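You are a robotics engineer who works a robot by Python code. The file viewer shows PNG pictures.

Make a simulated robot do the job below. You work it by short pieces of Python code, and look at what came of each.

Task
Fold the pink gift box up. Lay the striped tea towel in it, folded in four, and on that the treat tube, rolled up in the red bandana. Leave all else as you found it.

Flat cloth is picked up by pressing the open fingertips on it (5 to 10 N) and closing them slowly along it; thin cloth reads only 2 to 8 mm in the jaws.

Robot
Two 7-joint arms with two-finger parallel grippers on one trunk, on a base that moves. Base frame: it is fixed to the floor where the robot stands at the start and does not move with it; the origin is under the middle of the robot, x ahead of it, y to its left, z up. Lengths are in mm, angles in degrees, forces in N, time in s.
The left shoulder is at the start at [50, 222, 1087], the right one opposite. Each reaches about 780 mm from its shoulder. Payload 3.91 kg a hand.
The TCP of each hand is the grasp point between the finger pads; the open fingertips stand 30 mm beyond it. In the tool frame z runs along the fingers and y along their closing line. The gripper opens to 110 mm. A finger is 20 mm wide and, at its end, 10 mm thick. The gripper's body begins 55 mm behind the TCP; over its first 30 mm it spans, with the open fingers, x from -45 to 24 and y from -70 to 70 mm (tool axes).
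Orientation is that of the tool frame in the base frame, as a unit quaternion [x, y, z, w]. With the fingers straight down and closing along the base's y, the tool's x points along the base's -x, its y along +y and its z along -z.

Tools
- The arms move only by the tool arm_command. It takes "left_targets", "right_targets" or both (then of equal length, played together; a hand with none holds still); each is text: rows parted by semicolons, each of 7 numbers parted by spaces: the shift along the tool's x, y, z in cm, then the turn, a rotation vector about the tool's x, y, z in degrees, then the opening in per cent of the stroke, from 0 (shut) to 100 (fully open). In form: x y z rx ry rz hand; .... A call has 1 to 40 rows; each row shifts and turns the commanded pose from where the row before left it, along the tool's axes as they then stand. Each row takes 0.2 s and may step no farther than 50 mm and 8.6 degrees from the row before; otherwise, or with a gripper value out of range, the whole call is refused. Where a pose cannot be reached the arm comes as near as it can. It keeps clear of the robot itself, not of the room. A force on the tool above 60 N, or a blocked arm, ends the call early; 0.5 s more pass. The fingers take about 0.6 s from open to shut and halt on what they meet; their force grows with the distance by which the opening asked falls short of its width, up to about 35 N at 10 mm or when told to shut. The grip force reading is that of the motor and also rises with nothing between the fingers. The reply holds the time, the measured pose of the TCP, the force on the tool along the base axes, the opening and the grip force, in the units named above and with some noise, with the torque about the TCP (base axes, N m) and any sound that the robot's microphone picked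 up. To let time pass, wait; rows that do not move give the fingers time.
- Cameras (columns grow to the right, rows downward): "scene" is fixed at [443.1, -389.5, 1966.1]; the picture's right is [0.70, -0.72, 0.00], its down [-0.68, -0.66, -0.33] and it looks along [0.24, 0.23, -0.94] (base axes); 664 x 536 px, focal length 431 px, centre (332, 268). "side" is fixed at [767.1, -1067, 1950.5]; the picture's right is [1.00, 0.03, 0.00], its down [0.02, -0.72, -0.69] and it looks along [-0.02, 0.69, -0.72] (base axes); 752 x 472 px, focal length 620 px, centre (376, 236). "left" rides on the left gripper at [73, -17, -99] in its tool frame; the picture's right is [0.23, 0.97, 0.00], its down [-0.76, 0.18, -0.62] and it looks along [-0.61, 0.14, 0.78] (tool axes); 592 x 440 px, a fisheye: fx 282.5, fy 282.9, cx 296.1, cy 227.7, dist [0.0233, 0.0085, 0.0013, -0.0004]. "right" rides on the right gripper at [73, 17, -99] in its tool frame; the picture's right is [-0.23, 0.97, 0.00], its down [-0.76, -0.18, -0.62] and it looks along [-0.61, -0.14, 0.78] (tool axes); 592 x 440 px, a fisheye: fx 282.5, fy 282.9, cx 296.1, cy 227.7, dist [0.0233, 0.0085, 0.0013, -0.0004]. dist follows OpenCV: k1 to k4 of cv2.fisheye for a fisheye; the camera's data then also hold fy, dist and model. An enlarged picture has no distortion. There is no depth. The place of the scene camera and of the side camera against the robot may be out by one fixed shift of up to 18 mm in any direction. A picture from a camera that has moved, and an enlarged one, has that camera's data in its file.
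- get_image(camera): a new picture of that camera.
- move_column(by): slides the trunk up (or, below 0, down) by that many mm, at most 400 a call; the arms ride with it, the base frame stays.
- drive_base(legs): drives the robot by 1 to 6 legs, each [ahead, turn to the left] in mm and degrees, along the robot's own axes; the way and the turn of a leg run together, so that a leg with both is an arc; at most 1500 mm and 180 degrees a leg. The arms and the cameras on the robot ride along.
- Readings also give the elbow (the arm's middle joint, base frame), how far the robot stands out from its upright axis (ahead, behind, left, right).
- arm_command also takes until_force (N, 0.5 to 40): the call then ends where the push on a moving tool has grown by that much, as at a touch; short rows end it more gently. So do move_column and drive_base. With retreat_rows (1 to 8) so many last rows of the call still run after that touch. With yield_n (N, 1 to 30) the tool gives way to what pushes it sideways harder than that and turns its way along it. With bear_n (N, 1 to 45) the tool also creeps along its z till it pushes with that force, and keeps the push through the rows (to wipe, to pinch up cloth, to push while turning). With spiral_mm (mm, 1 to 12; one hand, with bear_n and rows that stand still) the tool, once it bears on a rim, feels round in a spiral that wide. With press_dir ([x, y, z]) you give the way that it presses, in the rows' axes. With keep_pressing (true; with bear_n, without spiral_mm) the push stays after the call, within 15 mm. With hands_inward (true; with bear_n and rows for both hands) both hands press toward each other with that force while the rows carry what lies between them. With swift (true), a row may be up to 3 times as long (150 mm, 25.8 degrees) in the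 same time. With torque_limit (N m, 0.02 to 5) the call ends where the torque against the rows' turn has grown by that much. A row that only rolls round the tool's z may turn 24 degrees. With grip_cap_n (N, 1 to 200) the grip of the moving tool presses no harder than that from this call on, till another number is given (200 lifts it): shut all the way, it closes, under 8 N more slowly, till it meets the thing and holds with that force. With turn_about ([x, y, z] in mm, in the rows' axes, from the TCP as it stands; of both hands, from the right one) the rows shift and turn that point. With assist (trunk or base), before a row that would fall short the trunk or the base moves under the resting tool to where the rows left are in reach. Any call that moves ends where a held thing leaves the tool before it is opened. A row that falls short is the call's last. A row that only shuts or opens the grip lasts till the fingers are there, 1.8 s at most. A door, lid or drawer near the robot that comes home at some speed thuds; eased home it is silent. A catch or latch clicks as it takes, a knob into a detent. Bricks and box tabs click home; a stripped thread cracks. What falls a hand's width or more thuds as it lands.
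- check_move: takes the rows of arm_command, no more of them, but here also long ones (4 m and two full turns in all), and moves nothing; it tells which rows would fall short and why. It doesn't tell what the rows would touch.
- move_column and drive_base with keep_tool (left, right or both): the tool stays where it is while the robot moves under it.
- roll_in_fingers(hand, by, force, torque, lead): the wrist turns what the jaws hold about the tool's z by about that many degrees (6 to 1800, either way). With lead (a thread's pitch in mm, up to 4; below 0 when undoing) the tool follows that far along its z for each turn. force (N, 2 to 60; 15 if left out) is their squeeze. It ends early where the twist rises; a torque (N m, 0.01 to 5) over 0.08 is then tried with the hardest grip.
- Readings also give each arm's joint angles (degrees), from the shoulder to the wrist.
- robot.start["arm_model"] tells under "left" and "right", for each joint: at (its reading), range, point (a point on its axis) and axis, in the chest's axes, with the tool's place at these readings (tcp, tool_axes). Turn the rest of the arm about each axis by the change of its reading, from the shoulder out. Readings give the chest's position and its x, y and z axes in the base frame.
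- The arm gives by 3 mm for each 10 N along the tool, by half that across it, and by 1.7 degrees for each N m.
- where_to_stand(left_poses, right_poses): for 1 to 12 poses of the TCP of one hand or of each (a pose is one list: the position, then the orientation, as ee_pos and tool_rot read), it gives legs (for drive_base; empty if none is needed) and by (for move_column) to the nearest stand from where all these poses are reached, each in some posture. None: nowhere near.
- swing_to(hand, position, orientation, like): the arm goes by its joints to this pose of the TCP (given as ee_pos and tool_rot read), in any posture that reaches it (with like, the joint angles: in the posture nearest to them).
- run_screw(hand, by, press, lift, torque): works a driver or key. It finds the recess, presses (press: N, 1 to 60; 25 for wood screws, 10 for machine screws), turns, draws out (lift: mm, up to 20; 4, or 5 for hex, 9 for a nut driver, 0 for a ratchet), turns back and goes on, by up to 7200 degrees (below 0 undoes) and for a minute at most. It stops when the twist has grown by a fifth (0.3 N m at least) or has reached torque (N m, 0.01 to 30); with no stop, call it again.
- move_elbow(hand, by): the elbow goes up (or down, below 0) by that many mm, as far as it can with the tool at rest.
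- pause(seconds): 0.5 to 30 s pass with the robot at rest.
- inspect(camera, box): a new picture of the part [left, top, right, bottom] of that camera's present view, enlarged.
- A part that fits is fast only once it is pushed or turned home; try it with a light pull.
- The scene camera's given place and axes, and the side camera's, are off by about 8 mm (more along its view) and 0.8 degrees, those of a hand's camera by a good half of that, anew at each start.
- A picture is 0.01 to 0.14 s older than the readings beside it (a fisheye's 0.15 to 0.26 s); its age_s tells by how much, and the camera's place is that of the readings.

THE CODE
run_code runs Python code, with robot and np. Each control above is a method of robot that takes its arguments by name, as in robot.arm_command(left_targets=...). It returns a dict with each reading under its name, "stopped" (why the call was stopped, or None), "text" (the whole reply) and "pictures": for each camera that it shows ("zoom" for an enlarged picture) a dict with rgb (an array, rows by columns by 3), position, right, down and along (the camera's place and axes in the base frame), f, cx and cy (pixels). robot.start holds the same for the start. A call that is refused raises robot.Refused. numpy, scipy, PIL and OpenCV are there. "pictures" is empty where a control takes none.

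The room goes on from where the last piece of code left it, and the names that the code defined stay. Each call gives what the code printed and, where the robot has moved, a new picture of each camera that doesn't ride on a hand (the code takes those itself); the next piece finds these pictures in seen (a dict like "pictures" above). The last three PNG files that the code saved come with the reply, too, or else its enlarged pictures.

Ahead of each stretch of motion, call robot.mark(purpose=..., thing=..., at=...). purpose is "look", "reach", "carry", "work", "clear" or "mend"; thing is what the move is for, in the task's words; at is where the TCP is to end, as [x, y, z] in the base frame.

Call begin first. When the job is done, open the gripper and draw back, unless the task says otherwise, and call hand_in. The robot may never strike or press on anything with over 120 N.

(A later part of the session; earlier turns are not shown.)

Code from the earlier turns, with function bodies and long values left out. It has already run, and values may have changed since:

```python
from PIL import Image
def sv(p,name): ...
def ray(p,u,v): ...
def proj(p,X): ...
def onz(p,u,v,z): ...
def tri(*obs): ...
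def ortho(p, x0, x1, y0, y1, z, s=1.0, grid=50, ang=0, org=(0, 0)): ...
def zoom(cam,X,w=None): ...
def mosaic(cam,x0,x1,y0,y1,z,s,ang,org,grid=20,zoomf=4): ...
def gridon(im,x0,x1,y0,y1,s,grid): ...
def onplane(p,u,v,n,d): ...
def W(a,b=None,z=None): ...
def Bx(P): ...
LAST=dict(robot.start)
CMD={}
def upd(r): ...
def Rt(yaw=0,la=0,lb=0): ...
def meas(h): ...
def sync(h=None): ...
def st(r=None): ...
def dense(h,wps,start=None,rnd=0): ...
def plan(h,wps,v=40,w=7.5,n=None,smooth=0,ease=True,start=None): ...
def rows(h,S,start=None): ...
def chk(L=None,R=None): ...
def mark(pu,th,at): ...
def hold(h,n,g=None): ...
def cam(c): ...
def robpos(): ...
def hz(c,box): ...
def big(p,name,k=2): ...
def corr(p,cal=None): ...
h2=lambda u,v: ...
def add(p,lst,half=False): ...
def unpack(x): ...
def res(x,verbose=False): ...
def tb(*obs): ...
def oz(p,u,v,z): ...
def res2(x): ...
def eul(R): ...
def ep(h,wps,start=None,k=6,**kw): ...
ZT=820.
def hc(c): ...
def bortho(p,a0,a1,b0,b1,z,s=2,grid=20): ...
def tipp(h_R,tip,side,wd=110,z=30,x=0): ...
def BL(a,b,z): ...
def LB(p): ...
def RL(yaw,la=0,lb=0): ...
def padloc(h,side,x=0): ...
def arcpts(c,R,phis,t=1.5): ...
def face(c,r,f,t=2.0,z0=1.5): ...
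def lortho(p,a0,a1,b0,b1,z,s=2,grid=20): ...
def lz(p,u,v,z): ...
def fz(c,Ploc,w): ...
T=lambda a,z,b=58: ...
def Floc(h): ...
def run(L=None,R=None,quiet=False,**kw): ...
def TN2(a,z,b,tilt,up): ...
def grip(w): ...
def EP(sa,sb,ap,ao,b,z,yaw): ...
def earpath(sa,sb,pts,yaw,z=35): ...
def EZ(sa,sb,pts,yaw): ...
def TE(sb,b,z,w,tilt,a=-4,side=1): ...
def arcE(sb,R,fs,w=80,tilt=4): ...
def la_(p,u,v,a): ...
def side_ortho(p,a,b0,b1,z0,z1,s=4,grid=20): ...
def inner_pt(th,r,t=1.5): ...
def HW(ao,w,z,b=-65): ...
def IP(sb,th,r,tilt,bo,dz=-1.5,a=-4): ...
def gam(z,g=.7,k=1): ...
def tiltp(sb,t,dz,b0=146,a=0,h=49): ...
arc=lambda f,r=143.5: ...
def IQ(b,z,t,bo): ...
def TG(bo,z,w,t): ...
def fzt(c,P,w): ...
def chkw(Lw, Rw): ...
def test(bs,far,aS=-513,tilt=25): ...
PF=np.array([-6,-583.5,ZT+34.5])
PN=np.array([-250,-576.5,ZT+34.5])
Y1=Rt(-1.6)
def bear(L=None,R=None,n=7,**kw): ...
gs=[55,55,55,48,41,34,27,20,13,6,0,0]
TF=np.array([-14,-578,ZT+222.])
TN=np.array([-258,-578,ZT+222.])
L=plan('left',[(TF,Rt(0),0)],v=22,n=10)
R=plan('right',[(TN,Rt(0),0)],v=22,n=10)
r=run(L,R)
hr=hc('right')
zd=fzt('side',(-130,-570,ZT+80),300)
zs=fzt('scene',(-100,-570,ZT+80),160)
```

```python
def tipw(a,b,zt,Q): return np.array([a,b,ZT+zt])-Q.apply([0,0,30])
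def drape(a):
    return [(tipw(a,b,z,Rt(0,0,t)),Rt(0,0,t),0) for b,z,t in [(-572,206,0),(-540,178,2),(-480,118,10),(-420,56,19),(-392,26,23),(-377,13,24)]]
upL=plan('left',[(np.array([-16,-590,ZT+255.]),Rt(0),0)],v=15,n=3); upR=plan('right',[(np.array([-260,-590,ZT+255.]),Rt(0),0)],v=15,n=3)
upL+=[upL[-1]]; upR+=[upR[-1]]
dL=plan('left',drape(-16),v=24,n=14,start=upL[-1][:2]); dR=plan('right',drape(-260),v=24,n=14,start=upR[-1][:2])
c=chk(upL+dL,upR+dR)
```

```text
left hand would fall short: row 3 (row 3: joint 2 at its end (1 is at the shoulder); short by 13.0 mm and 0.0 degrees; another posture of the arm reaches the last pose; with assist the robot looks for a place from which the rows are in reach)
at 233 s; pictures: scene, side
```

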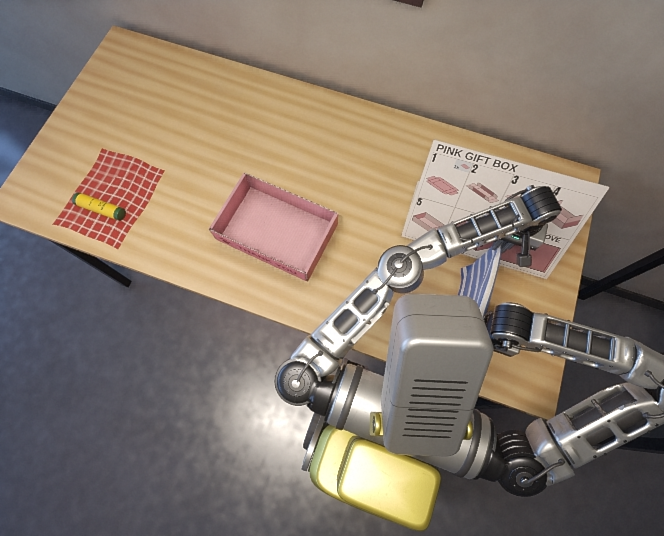

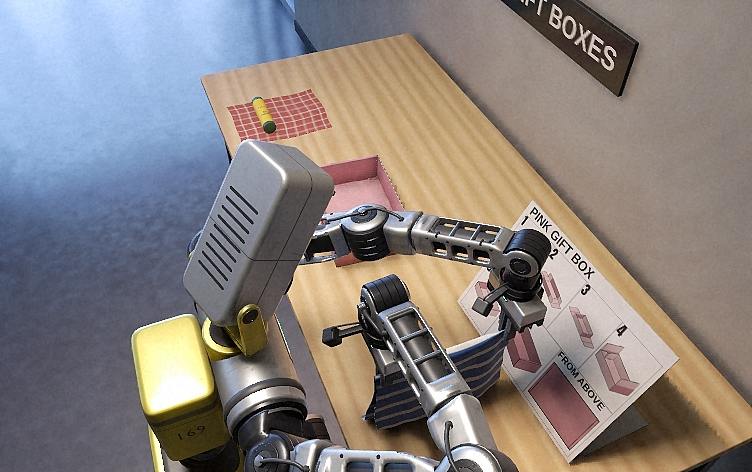

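```python
Q5=Rt(0,0,5)
upL=plan('left',[(tipw(-16,-584,226,Q5),Q5,0)],v=15,n=3); upR=plan('right',[(tipw(-260,-584,226,Q5),Q5,0)],v=15,n=3)
def drape(a):
    return [(tipw(a,b,z,Rt(0,0,t)),Rt(0,0,t),0) for b,z,t in [(-566,208,5),(-535,178,7),(-477,118,13),(-418,56,20),(-390,26,23),(-375,13,24)]]
dL=plan('left',drape(-16),v=24,n=14,start=upL[-1][:2]); dR=plan('right',drape(-260),v=24,n=14,start=upR[-1][:2])
c=chk(upL+dL,upR+dR)
if 'every row' in c['text']:
    r=run(upL,upR)
    big(hc('right'),'a.png'); sv(fzt('side',(-130,-570,ZT+80),300),'b.png'); sv(fzt('scene',(-100,-570,ZT+80),160),'c.png')
```

```text
every row is in reach
off left [0.2 0.2 0.3]
off right [-0.9  0.3 -0.5]
left p [ -15.8 -581.2 1076.2] z [-0.0, -0.08, -1.0] x [-1.0, -0.0, 0.0] F [-0.1  0.5 -0.5] w 7.4 g 30.1 j [108, -19, -74, 29, 92, -106, 51] elb [-205, -369, 1170]
right p [-260.9 -581.1 1075.4] z [0.0, -0.08, -1.0] x [-1.0, -0.0, -0.0] F [ 1.8 -0.3 -1.8] w 10.1 g 32.5 j [126, 35, -84, 126, -50, 98, -87] elb [-261, -852, 1235]
  > time_s: 234.3
  > left joints allow a turn about the tool's z of: [220.0, -120.0]
  > right joints allow a turn about the tool's z of: [290.0, -90.0]
at 235 s; pictures: scene, side, a.png, b.png, c.png
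```

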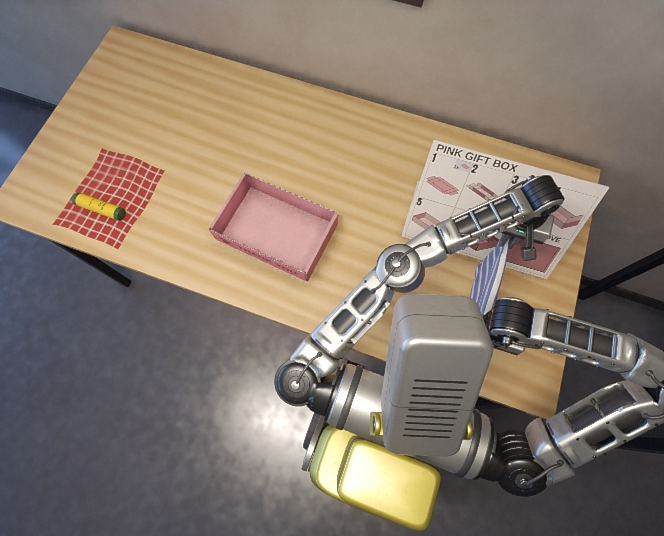

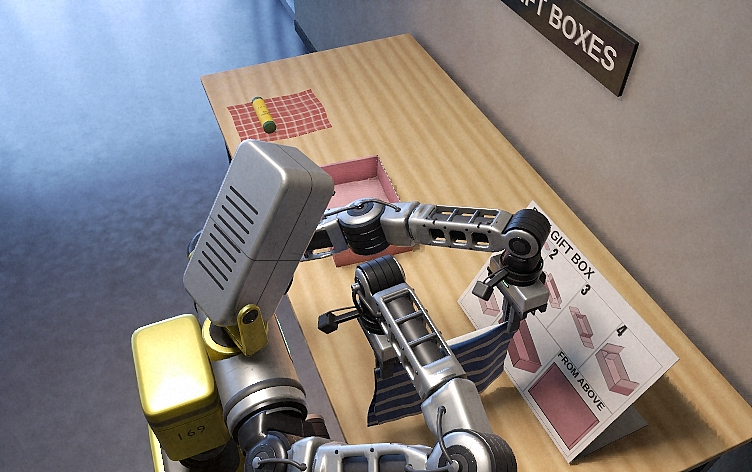

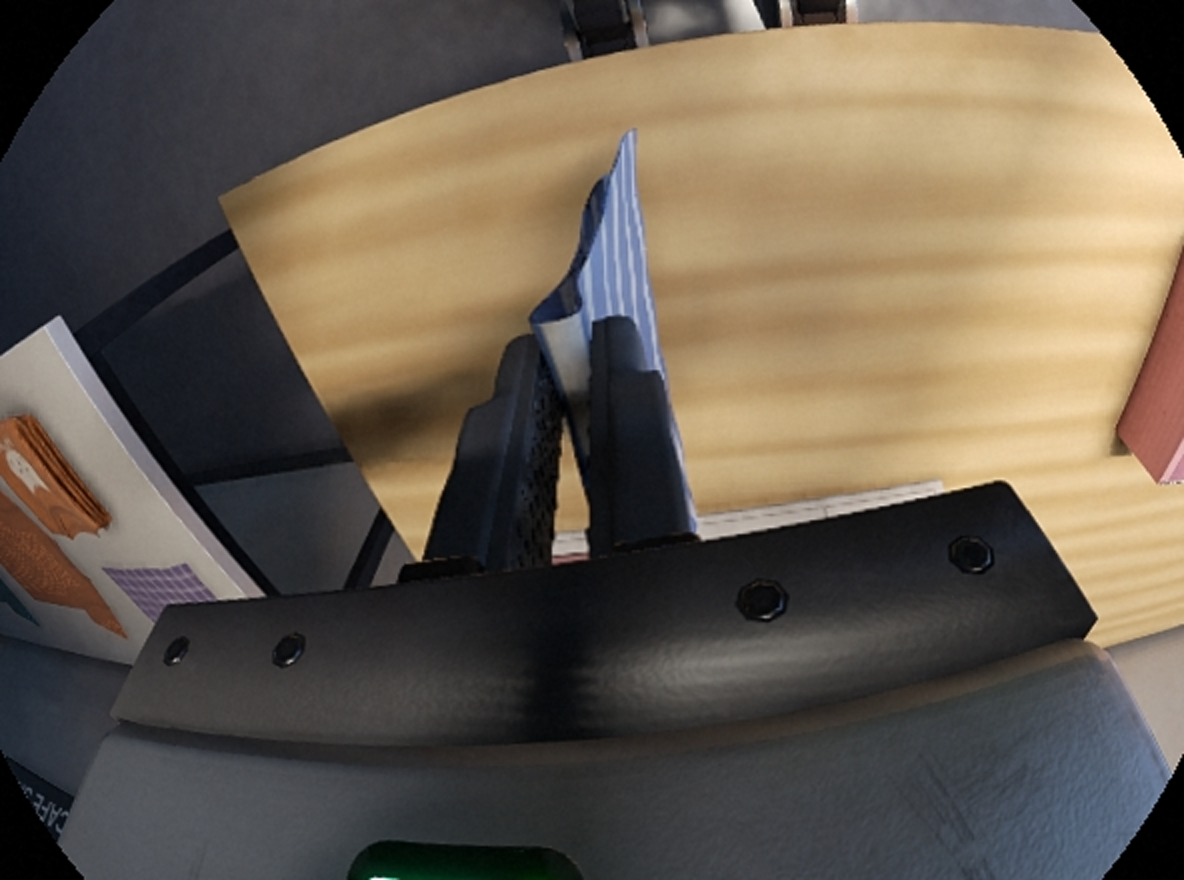

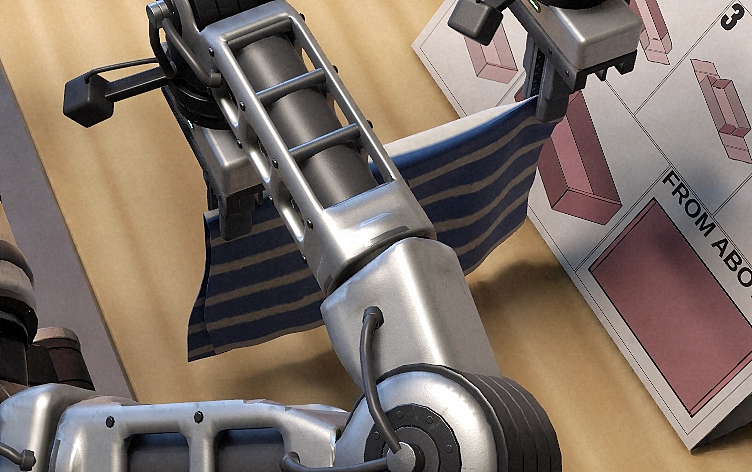

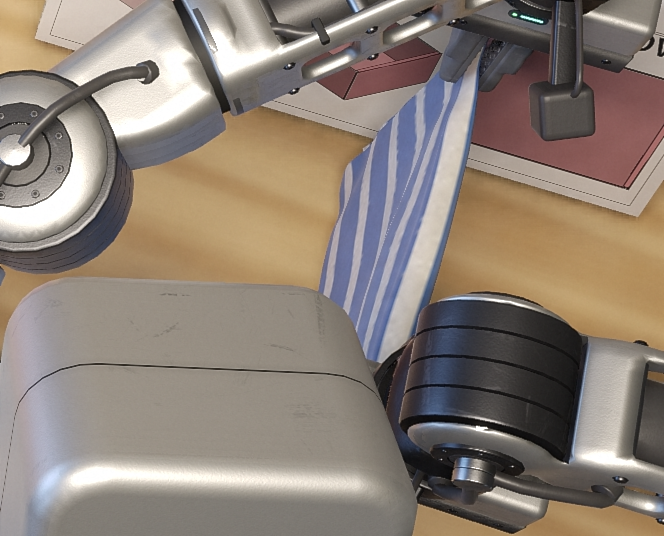

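```python
hr=hc('right'); zd=fzt('side',(-130,-570,ZT+80),300)
print(tb((hr,317,64),(zd,189,361)), tb((hr,303,89),(zd,215,354)))
mark('work','striped tea towel: lay the first fold down',dR[-1][0])
r=run(dL,dR)
big(hc('right'),'a.png'); big(hc('left'),'b.png'); sv(fzt('side',(-130,-480,ZT+20),260),'c.png')
```

```text
(array([-287.7, -569.1,  838.8]), array([1.8, 1.8])) (array([-271. , -586.5,  871.2]), array([0.6, 0.6]))
off left [0.8 0.9 2.3]
off right [0.6 1.1 1.4]
left p [ -15.2 -361.9  862.7] z [-0.0, -0.41, -0.91] x [-1.0, 0.0, 0.0] F [-1.9  0.3  0.4] w 2.9 g 13.7 j [72, 37, -74, 87, 92, -77, 46] elb [-226, -88, 1019]
right p [-259.4 -361.6  861.8] z [0.01, -0.41, -0.91] x [-1.0, -0.0, -0.01] F [2.6 0.2 1. ] w 9.8 g 32.3 j [92, -24, -101, 84, -80, 101, -74] elb [-200, -561, 1094]
  > time_s: 239.1
  > left joints allow a turn about the tool's z of: [210.0, -120.0]
  > right joints allow a turn about the tool's z of: [240.0, -100.0]
at 239 s; pictures: scene, side, a.png, b.png, c.png
```

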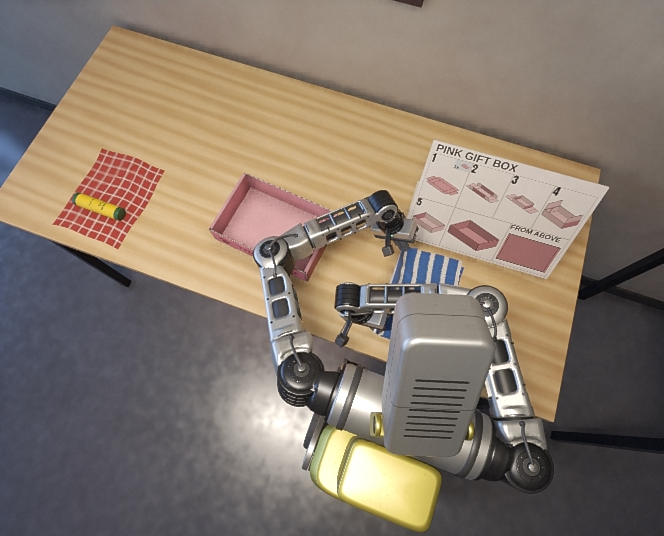

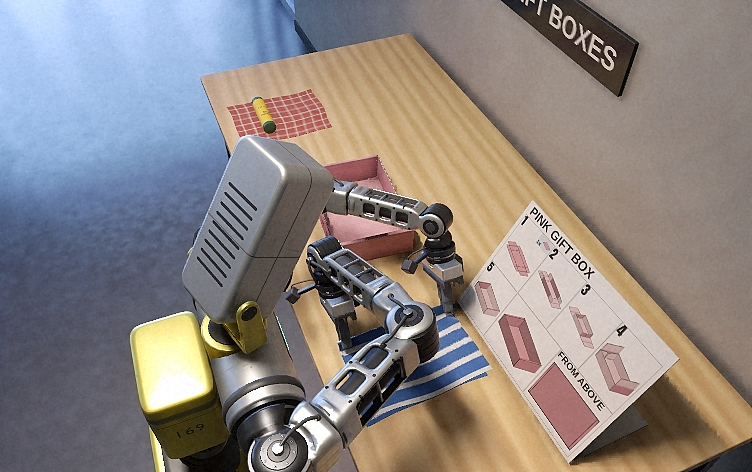

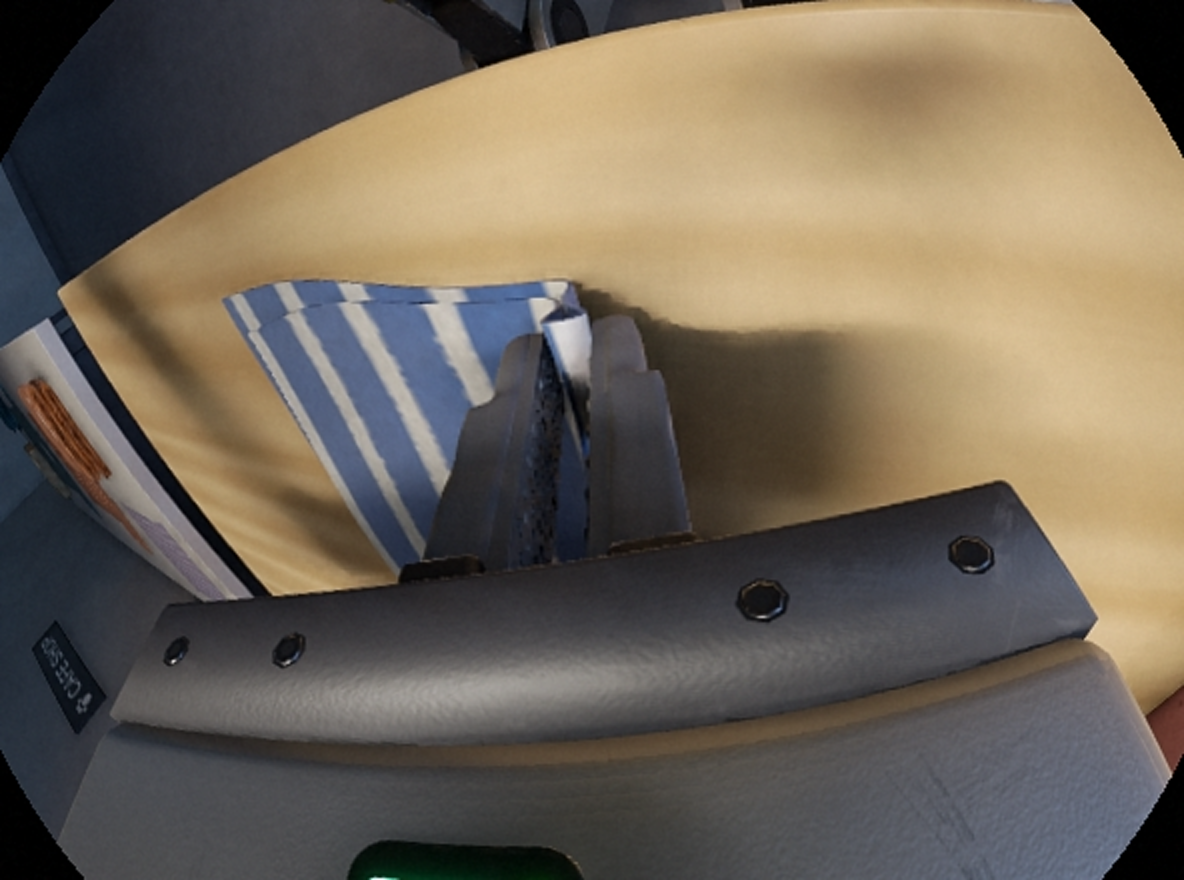

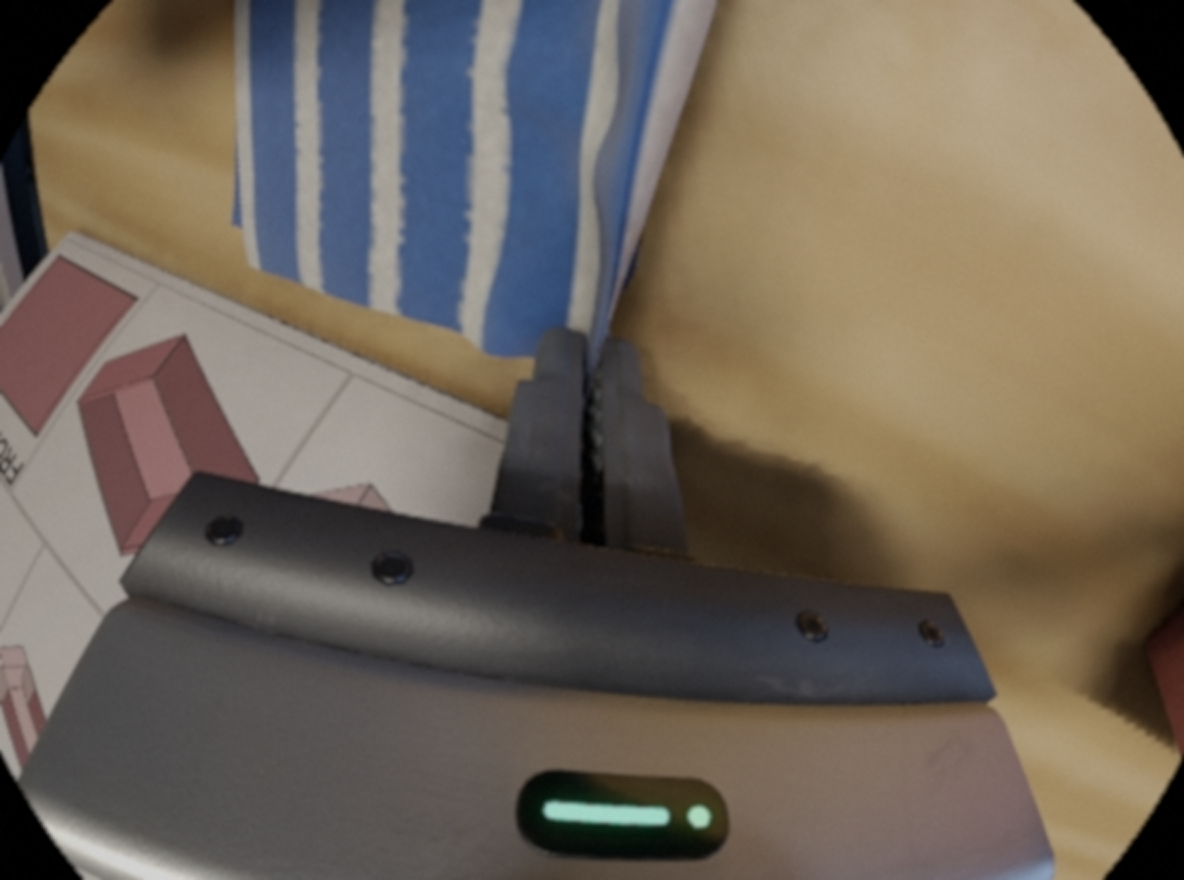

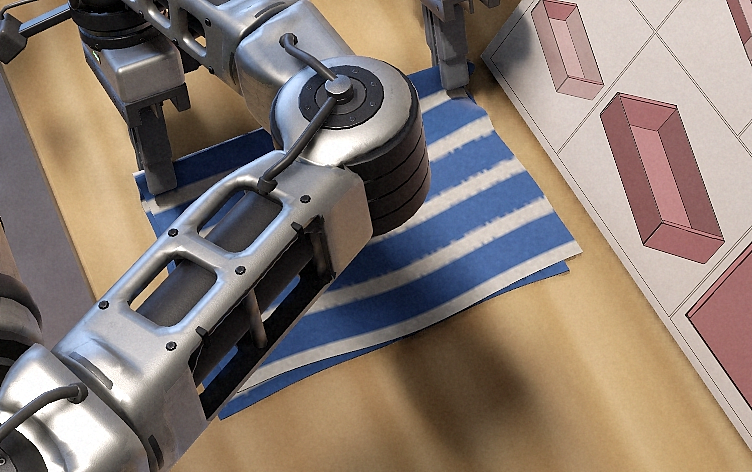

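```python
QL=Rt(0,0,24)
def rel(h,a,end):
    w0=[(CMD[h][0],CMD[h][1],28)]
    p1=tipw(a,-366,30,Rt(0,0,20)); 
    rest=ep(h,[(p1,(0,0,20),32)]+end,start=CMD[h],v=38,w=8,smooth=.6)
    return w0+[(p,Q,max(g,30)) for p,Q,g in rest]
L=rel('left',-16,[(np.array([-22,-352,ZT+110]),(-14,0,10),45),(np.array([-60,-345,ZT+135]),(-45,0,0),70),(np.array([-135,-366,ZT+130]),(-90,0,0),85)])
R=rel('right',-260,[(np.array([-258,-368,ZT+110]),(-14,0,10),45),(np.array([-240,-490,ZT+135]),(-45,0,0),70),(np.array([-135,-556,ZT+130]),(-90,0,0),85)])
print(len(L),len(R)); c=chk(L,R)
if 'every row' in c['text']:
    mark('reach','striped tea towel: second fold',R[-1][0])
    r=run(L,R); sync()
    hl=hc('left'); hr=hc('right')
    big(hr,'a.png'); big(hl,'b.png'); sv(fzt('side',(-130,-480,ZT+20),260),'c.png')
```

```text
15 15
every row is in reach
off left [1.3 0.9 0.5]
off right [-0.4  1.2  0.7]
left p [-133.7 -365.1  950.5] z [0.0, -0.0, -1.0] x [-0.01, 1.0, -0.0] F [-0.2  0.1  0.5] w 92.4 g 0.2 j [87, 36, -76, 114, 92, -102, -12] elb [-212, -94, 1080]
right p [-135.4 -554.8  950.7] z [0.0, 0.0, -1.0] x [-0.0, 1.0, 0.0] F [-0.1 -0.7 -0.7] w 92.4 g 0.0 j [98, 31, -90, 112, -82, 92, -10] elb [-203, -835, 1128]
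  > time_s: 243.6
  > left joints allow a turn about the tool's z of: [160.0, -180.0]
  > right joints allow a turn about the tool's z of: [180.0, -160.0]
at 244 s; pictures: scene, side, a.png, b.png, c.png
```

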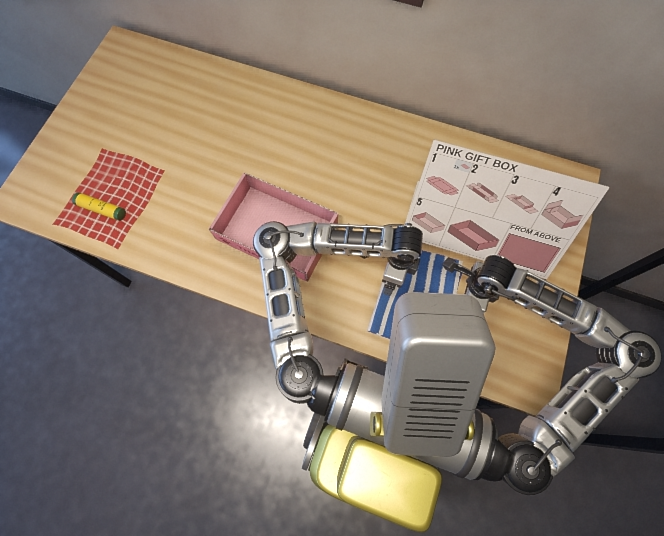

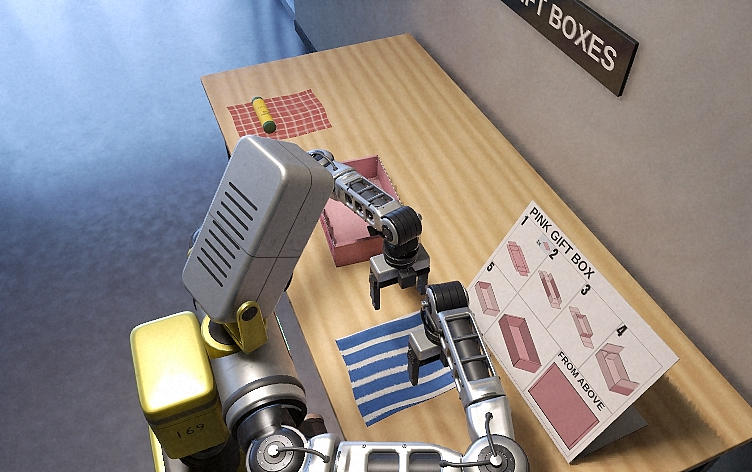

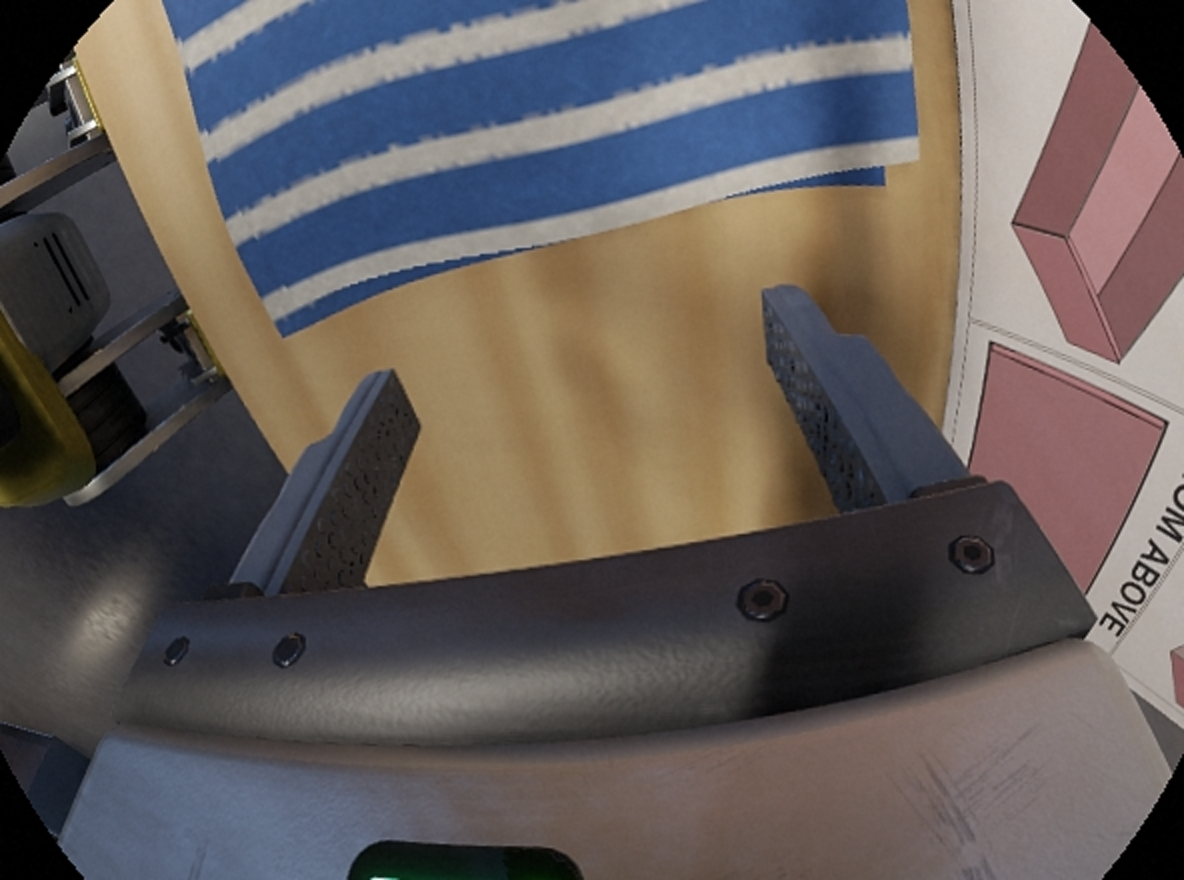

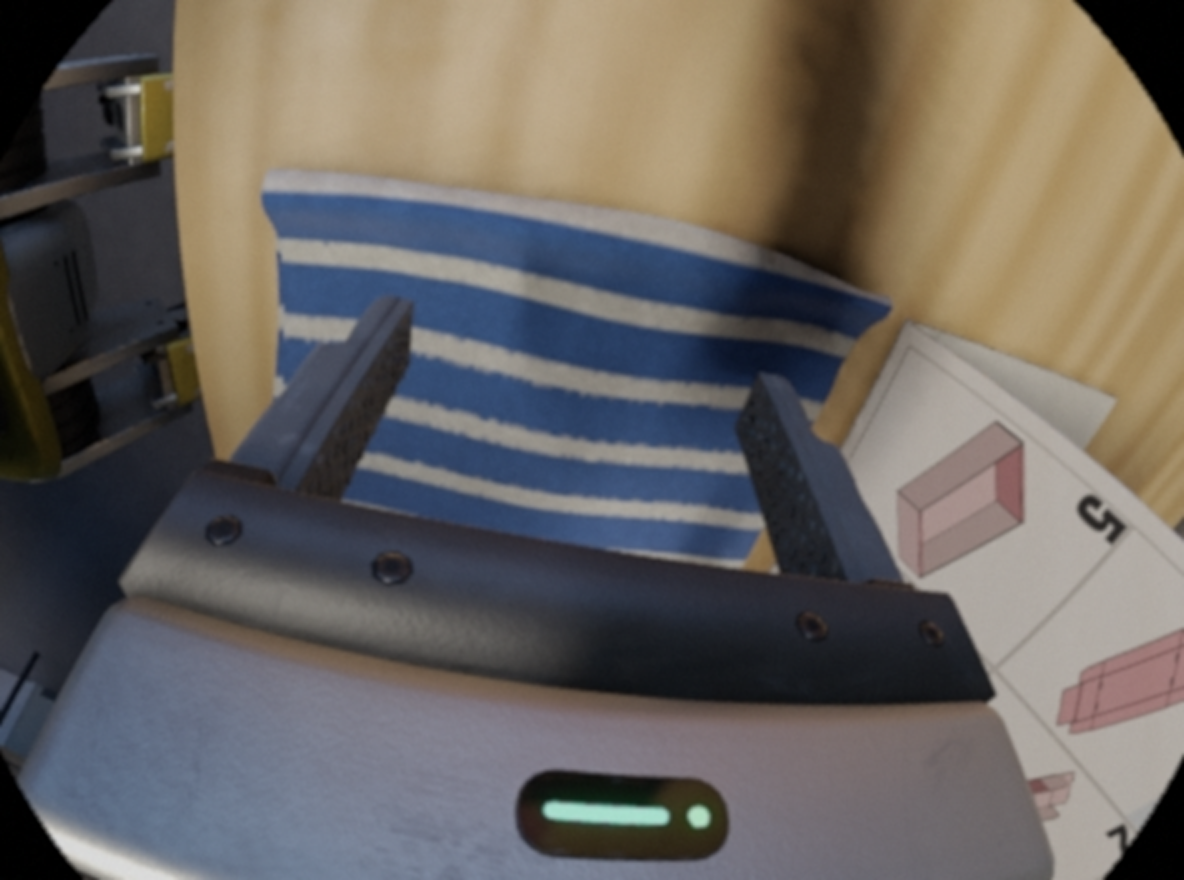

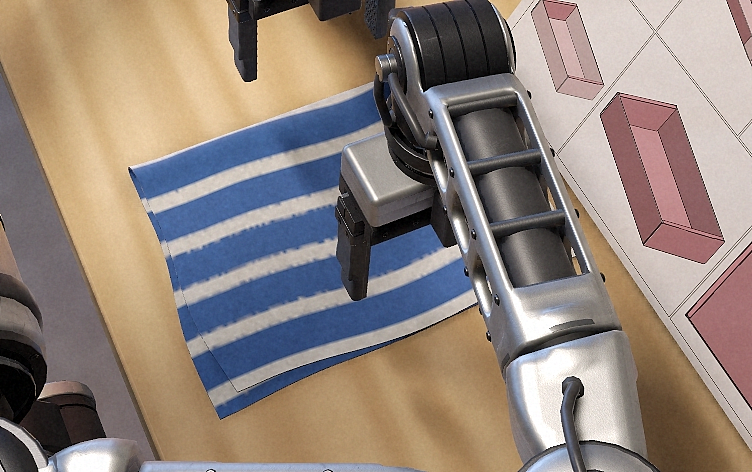

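```python
A=bortho(hl,-330,50,-470,-320,ZT+3,s=2.5,grid=20); B=bortho(hr,-330,50,-610,-470,ZT+3,s=2.5,grid=20)
Image.fromarray(np.hstack([A,B])).save('a.png')
zd=fzt('side',(-130,-480,ZT+20),260); Image.fromarray(bortho(zd,-330,50,-610,-320,ZT+3,s=2.5,grid=20)).save('b.png')
sv(fzt('side',(-270,-400,ZT+5),70),'c.png')
```

```text
at 244 s; pictures: a.png, b.png, c.png
```

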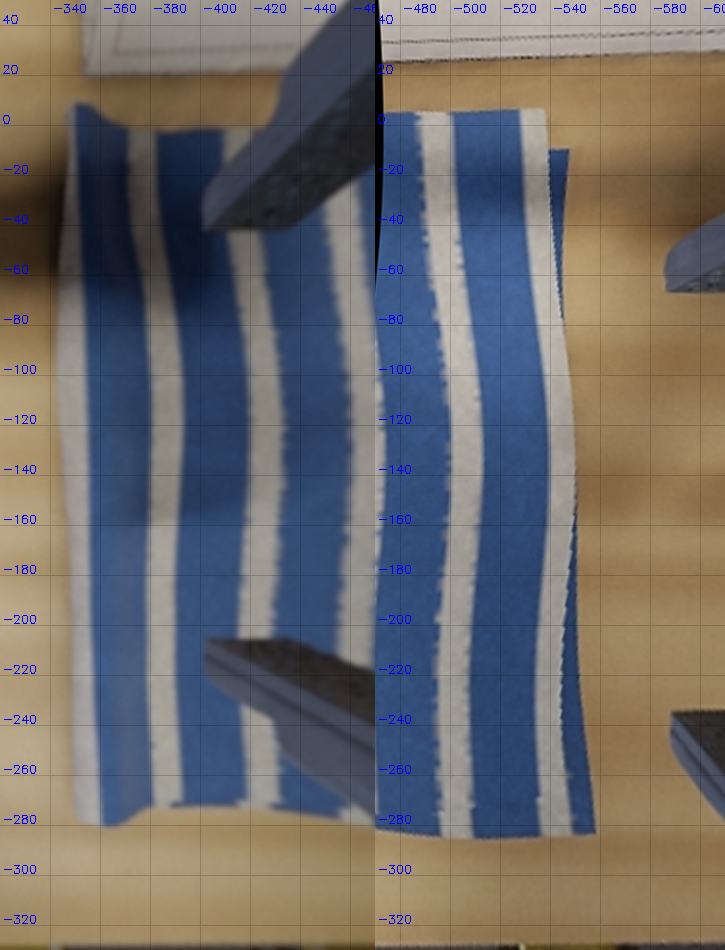

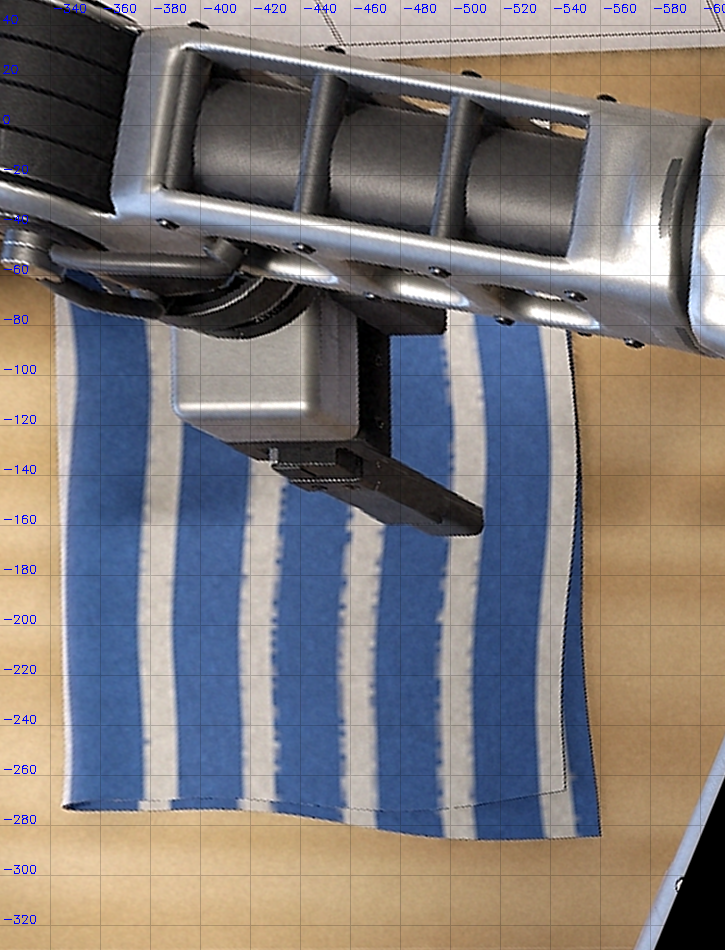

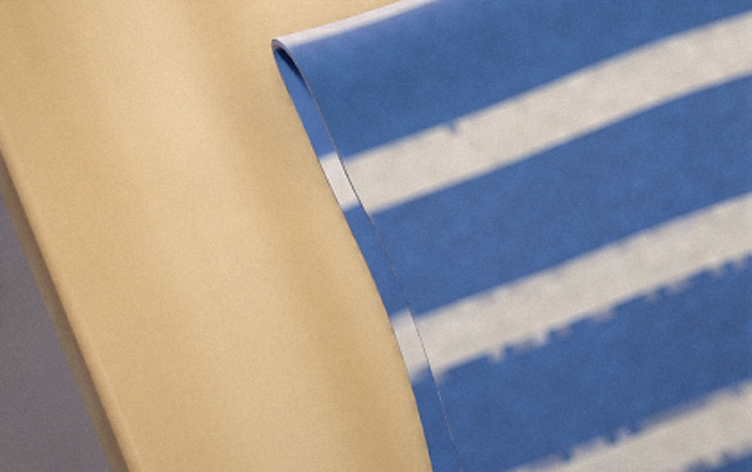

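```python
Y2=Rt(-90.5)
PL=np.array([-136,-370,ZT+37.]); PR=np.array([-138,-537,ZT+36.])
L=plan('left',[(PL+[0,0,35],Y2,80),(PL,Y2,80)],v=30,n=5); R=plan('right',[(PR+[0,0,35],Y2,80),(PR,Y2,80)],v=30,n=5)
c=chk(L,R)
if 'every row' in c['text']:
    mark('reach','striped tea towel: second fold',PR)
    r=run(L,R,quiet=True)
    mark('work','striped tea towel: pinch the mid-line',PR)
    gs=[80,80,64,48,32,16,0,0]
    r=bear([(PL,Y2,g) for g in gs],[(PR,Y2,g) for g in gs],n=7.5)
    big(hc('left'),'a.png'); big(hc('right'),'b.png'); sv(fzt('side',(-130,-480,ZT+20),220),'c.png')
```

```text
every row is in reach
left p [-135.9 -370.4  852. ] z [0.01, -0.0, -1.0] x [0.01, 1.0, -0.0] F [ 0.4 -1.5  8.4] w 7.7 g 27.0 j [78, 36, -85, 114, 80, -92, -13] elb [-219, -93, 1036]
right p [-138.2 -536.4  852.5] z [0.0, 0.0, -1.0] x [0.02, 1.0, 0.0] F [-1.9  0.4  9.4] w 5.8 g 24.6 j [89, 28, -97, 110, -94, 83, -6] elb [-192, -818, 1079]
  > time_s: 248.9
  > left joints allow a turn about the tool's z of: [160.0, -190.0]
  > right joints allow a turn about the tool's z of: [180.0, -160.0]
at 249 s; pictures: scene, side, a.png, b.png, c.png
```

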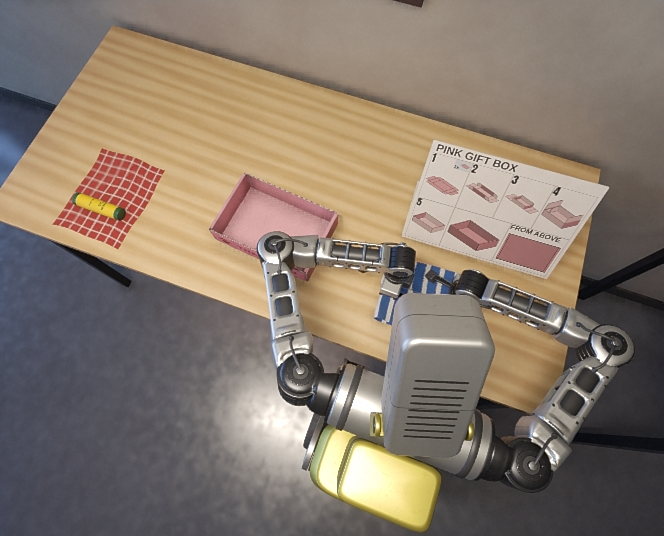

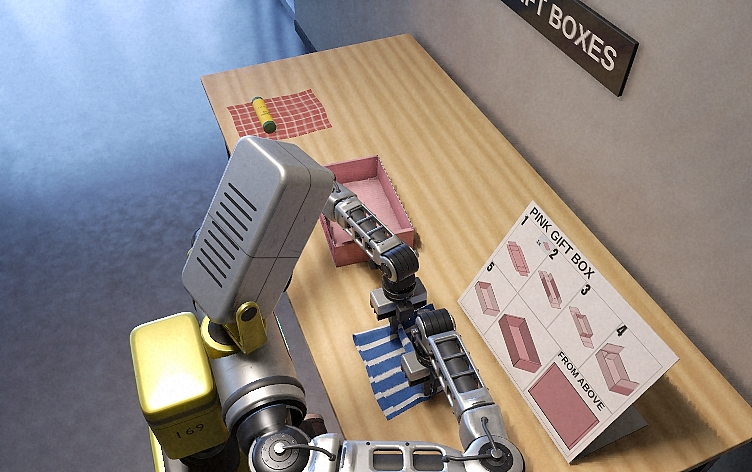

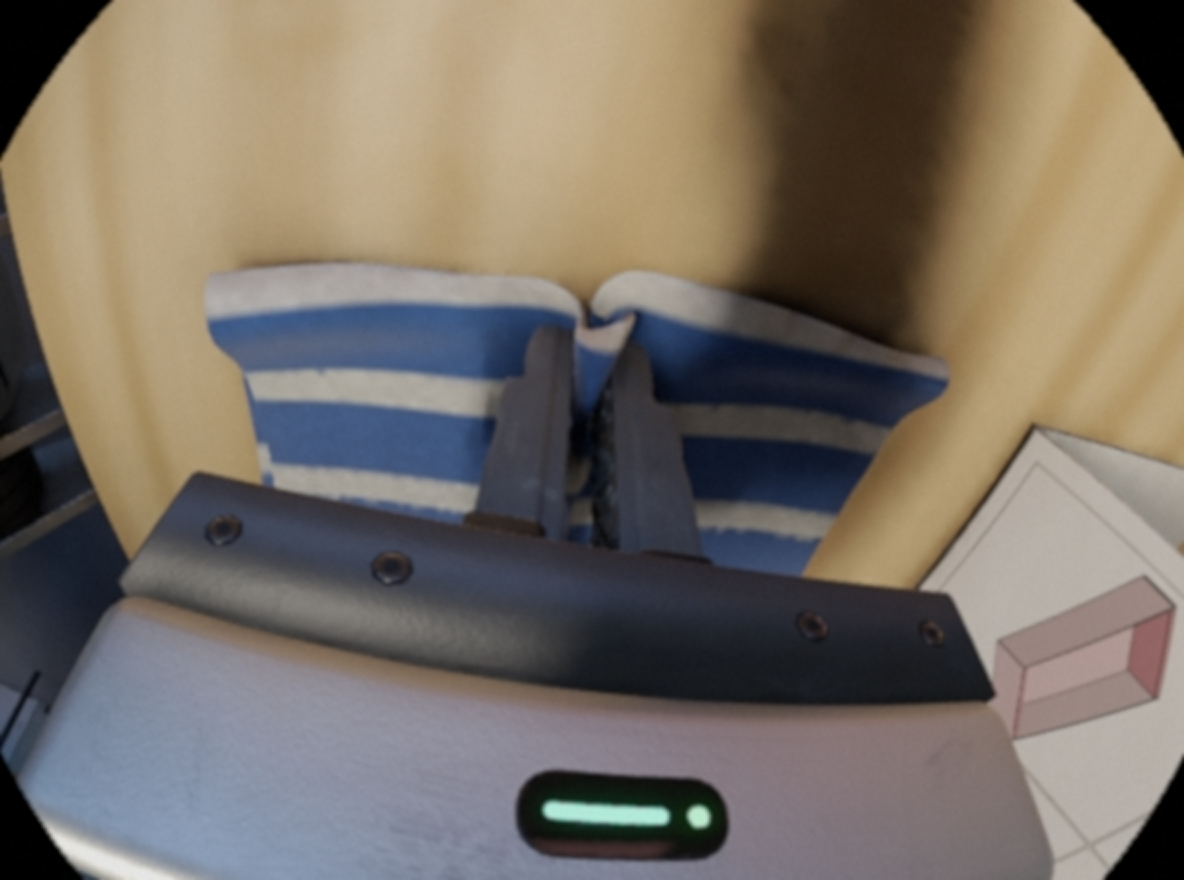

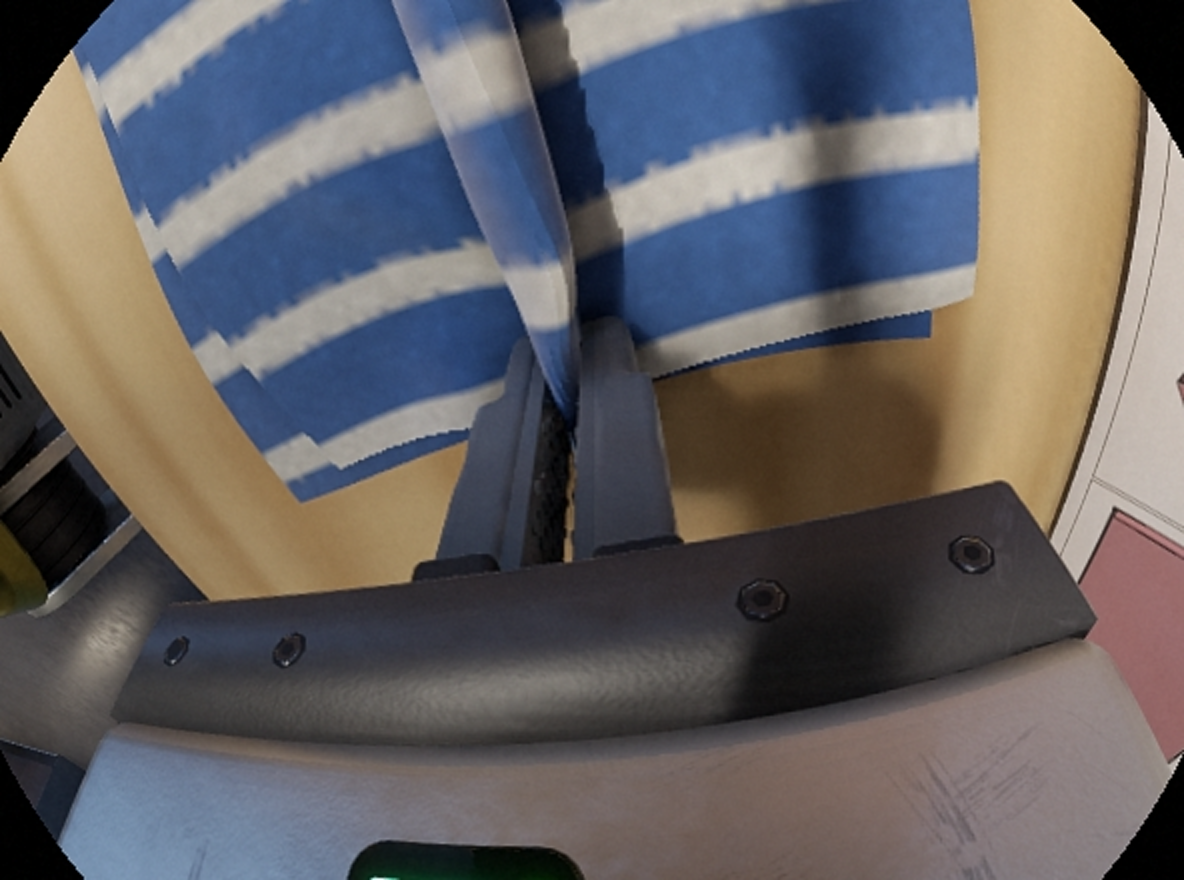

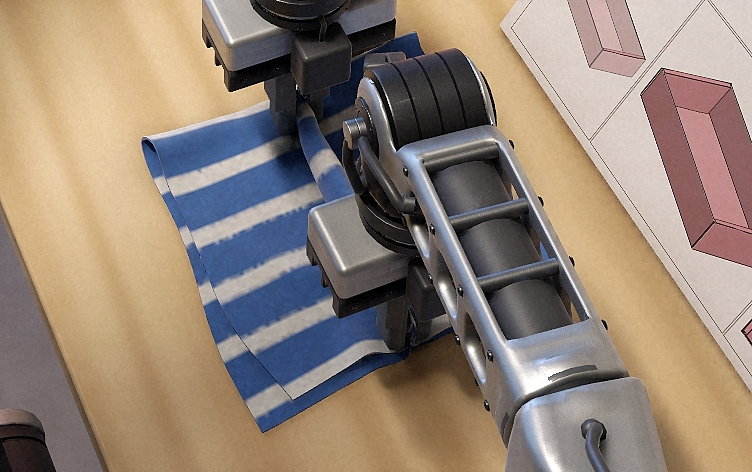

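```python
for h in('left','right'):
    p,Q=meas(h); CMD[h]=(p-[0,0,LAST[h+'_wrist_force'][2]/2.6],CMD[h][1])
cur=robpos(); print(cur)
def tipL(a,b,zt,Q): return BL(a,b,zt)-Q.apply([0,0,30])
def test2(bs,aS=-513):
    d=np.array([cur[0][0]-aS,cur[0][1]-bs,0])
    def box(b): return [(tipL(a,b,z,RL(-90,t))+d,RL(-90,t),0) for a,z,t in [(55,200,-12),(68,120,-12),(20,60,-16),(-22,16,-20),(-30,110,-10)]]
    def ban(b,lb): return [(tipw(a,b,z,Rt(-90,t,lb))+d,Rt(-90,t,lb),0) for a,z,t in [(-262,110,0),(-262,0,0),(-215,60,5),(-140,40,20)]]
    up=lambda h:[(CMD[h][0]+[0,0,130],CMD[h][1],0)]
    print('---',bs); chk(L=up('left')+box(83.5)+ban(590,0),R=up('right')+box(-83.5)+ban(425,-12))
for bs in (170,200,230): test2(bs)
```

```text
(array([-511.7, -479.4]), -0.10000000000000142)
--- 170
right hand would fall short: row 7, 8, 9, 10 (row 7: joint 2 at its end (1 is at the shoulder); short by 8.0 mm and 0.0 degrees; no clear posture reaches the last pose from here; with assist the robot looks for a place from which the rows are in reach)
--- 200
right hand would fall short: row 10 (row 10: joint 2 at its end (1 is at the shoulder); short by 5.0 mm and 1.0 degrees; no clear posture reaches the last pose from here; it does with the base 200.0 mm ahead and 0.0 to the left; with assist the robot looks for a place from which the rows are in reach)
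--- 230
left hand would fall short: row 2 (row 2: joint 2 at its end (1 is at the shoulder); short by 3.0 mm and 0.0 degrees; another posture of the arm reaches the last pose; with assist the robot looks for a place from which the rows are in reach)
at 249 s; pictures: scene, side
```

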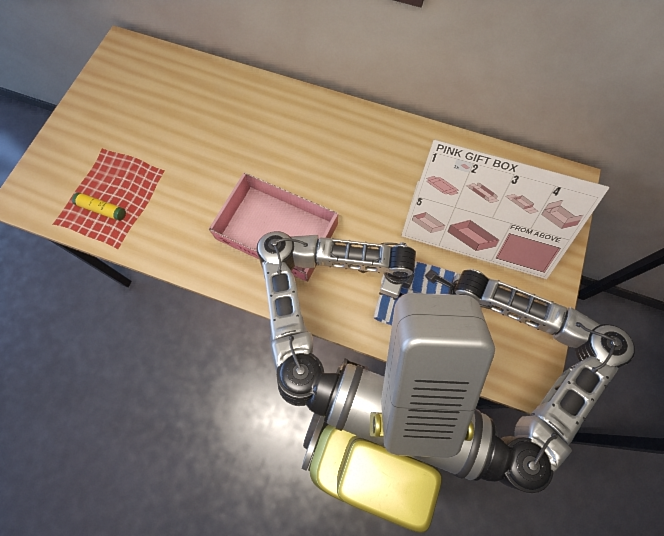

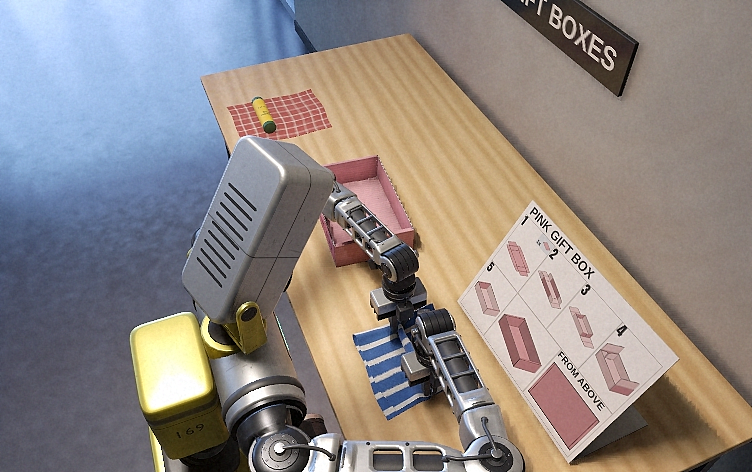

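```python
TL=np.array([-140,-380.5,ZT+232.]); TR=np.array([-142,-546.5,ZT+232.])
mark('work','striped tea towel: second fold',TR)
L=plan('left',[(np.array([-136,-370.5,ZT+140.]),Y2,0),(TL,Y2,0)],v=22,n=10); R=plan('right',[(np.array([-138,-536.5,ZT+140.]),Y2,0),(TR,Y2,0)],v=22,n=10)
r=run(L,R); sync()
big(hc('left'),'a.png'); big(hc('right'),'b.png'); sv(fzt('side',(-140,-470,ZT+150),200),'c.png')
```

```text
off left [-0.5 -0.5  0.3]
off right [-0.7 -0.4  0.3]
left p [-140.5 -381.  1052.3] z [0.0, 0.0, -1.0] x [0.01, 1.0, 0.0] F [ 0.2 -2.2  0.2] w 7.4 g 26.6 j [108, 32, -81, 107, 110, -103, -12] elb [-215, -111, 1171]
right p [-142.7 -546.9 1052.3] z [0.0, 0.0, -1.0] x [0.01, 1.0, 0.0] F [-0.   1.4 -1.3] w 4.8 g 21.3 j [108, 28, -82, 105, -70, 102, -9] elb [-208, -820, 1177]
  > time_s: 251.3
  > left joints allow a turn about the tool's z of: [160.0, -220.0]
  > right joints allow a turn about the tool's z of: [220.0, -160.0]
at 252 s; pictures: scene, side, a.png, b.png, c.png
```

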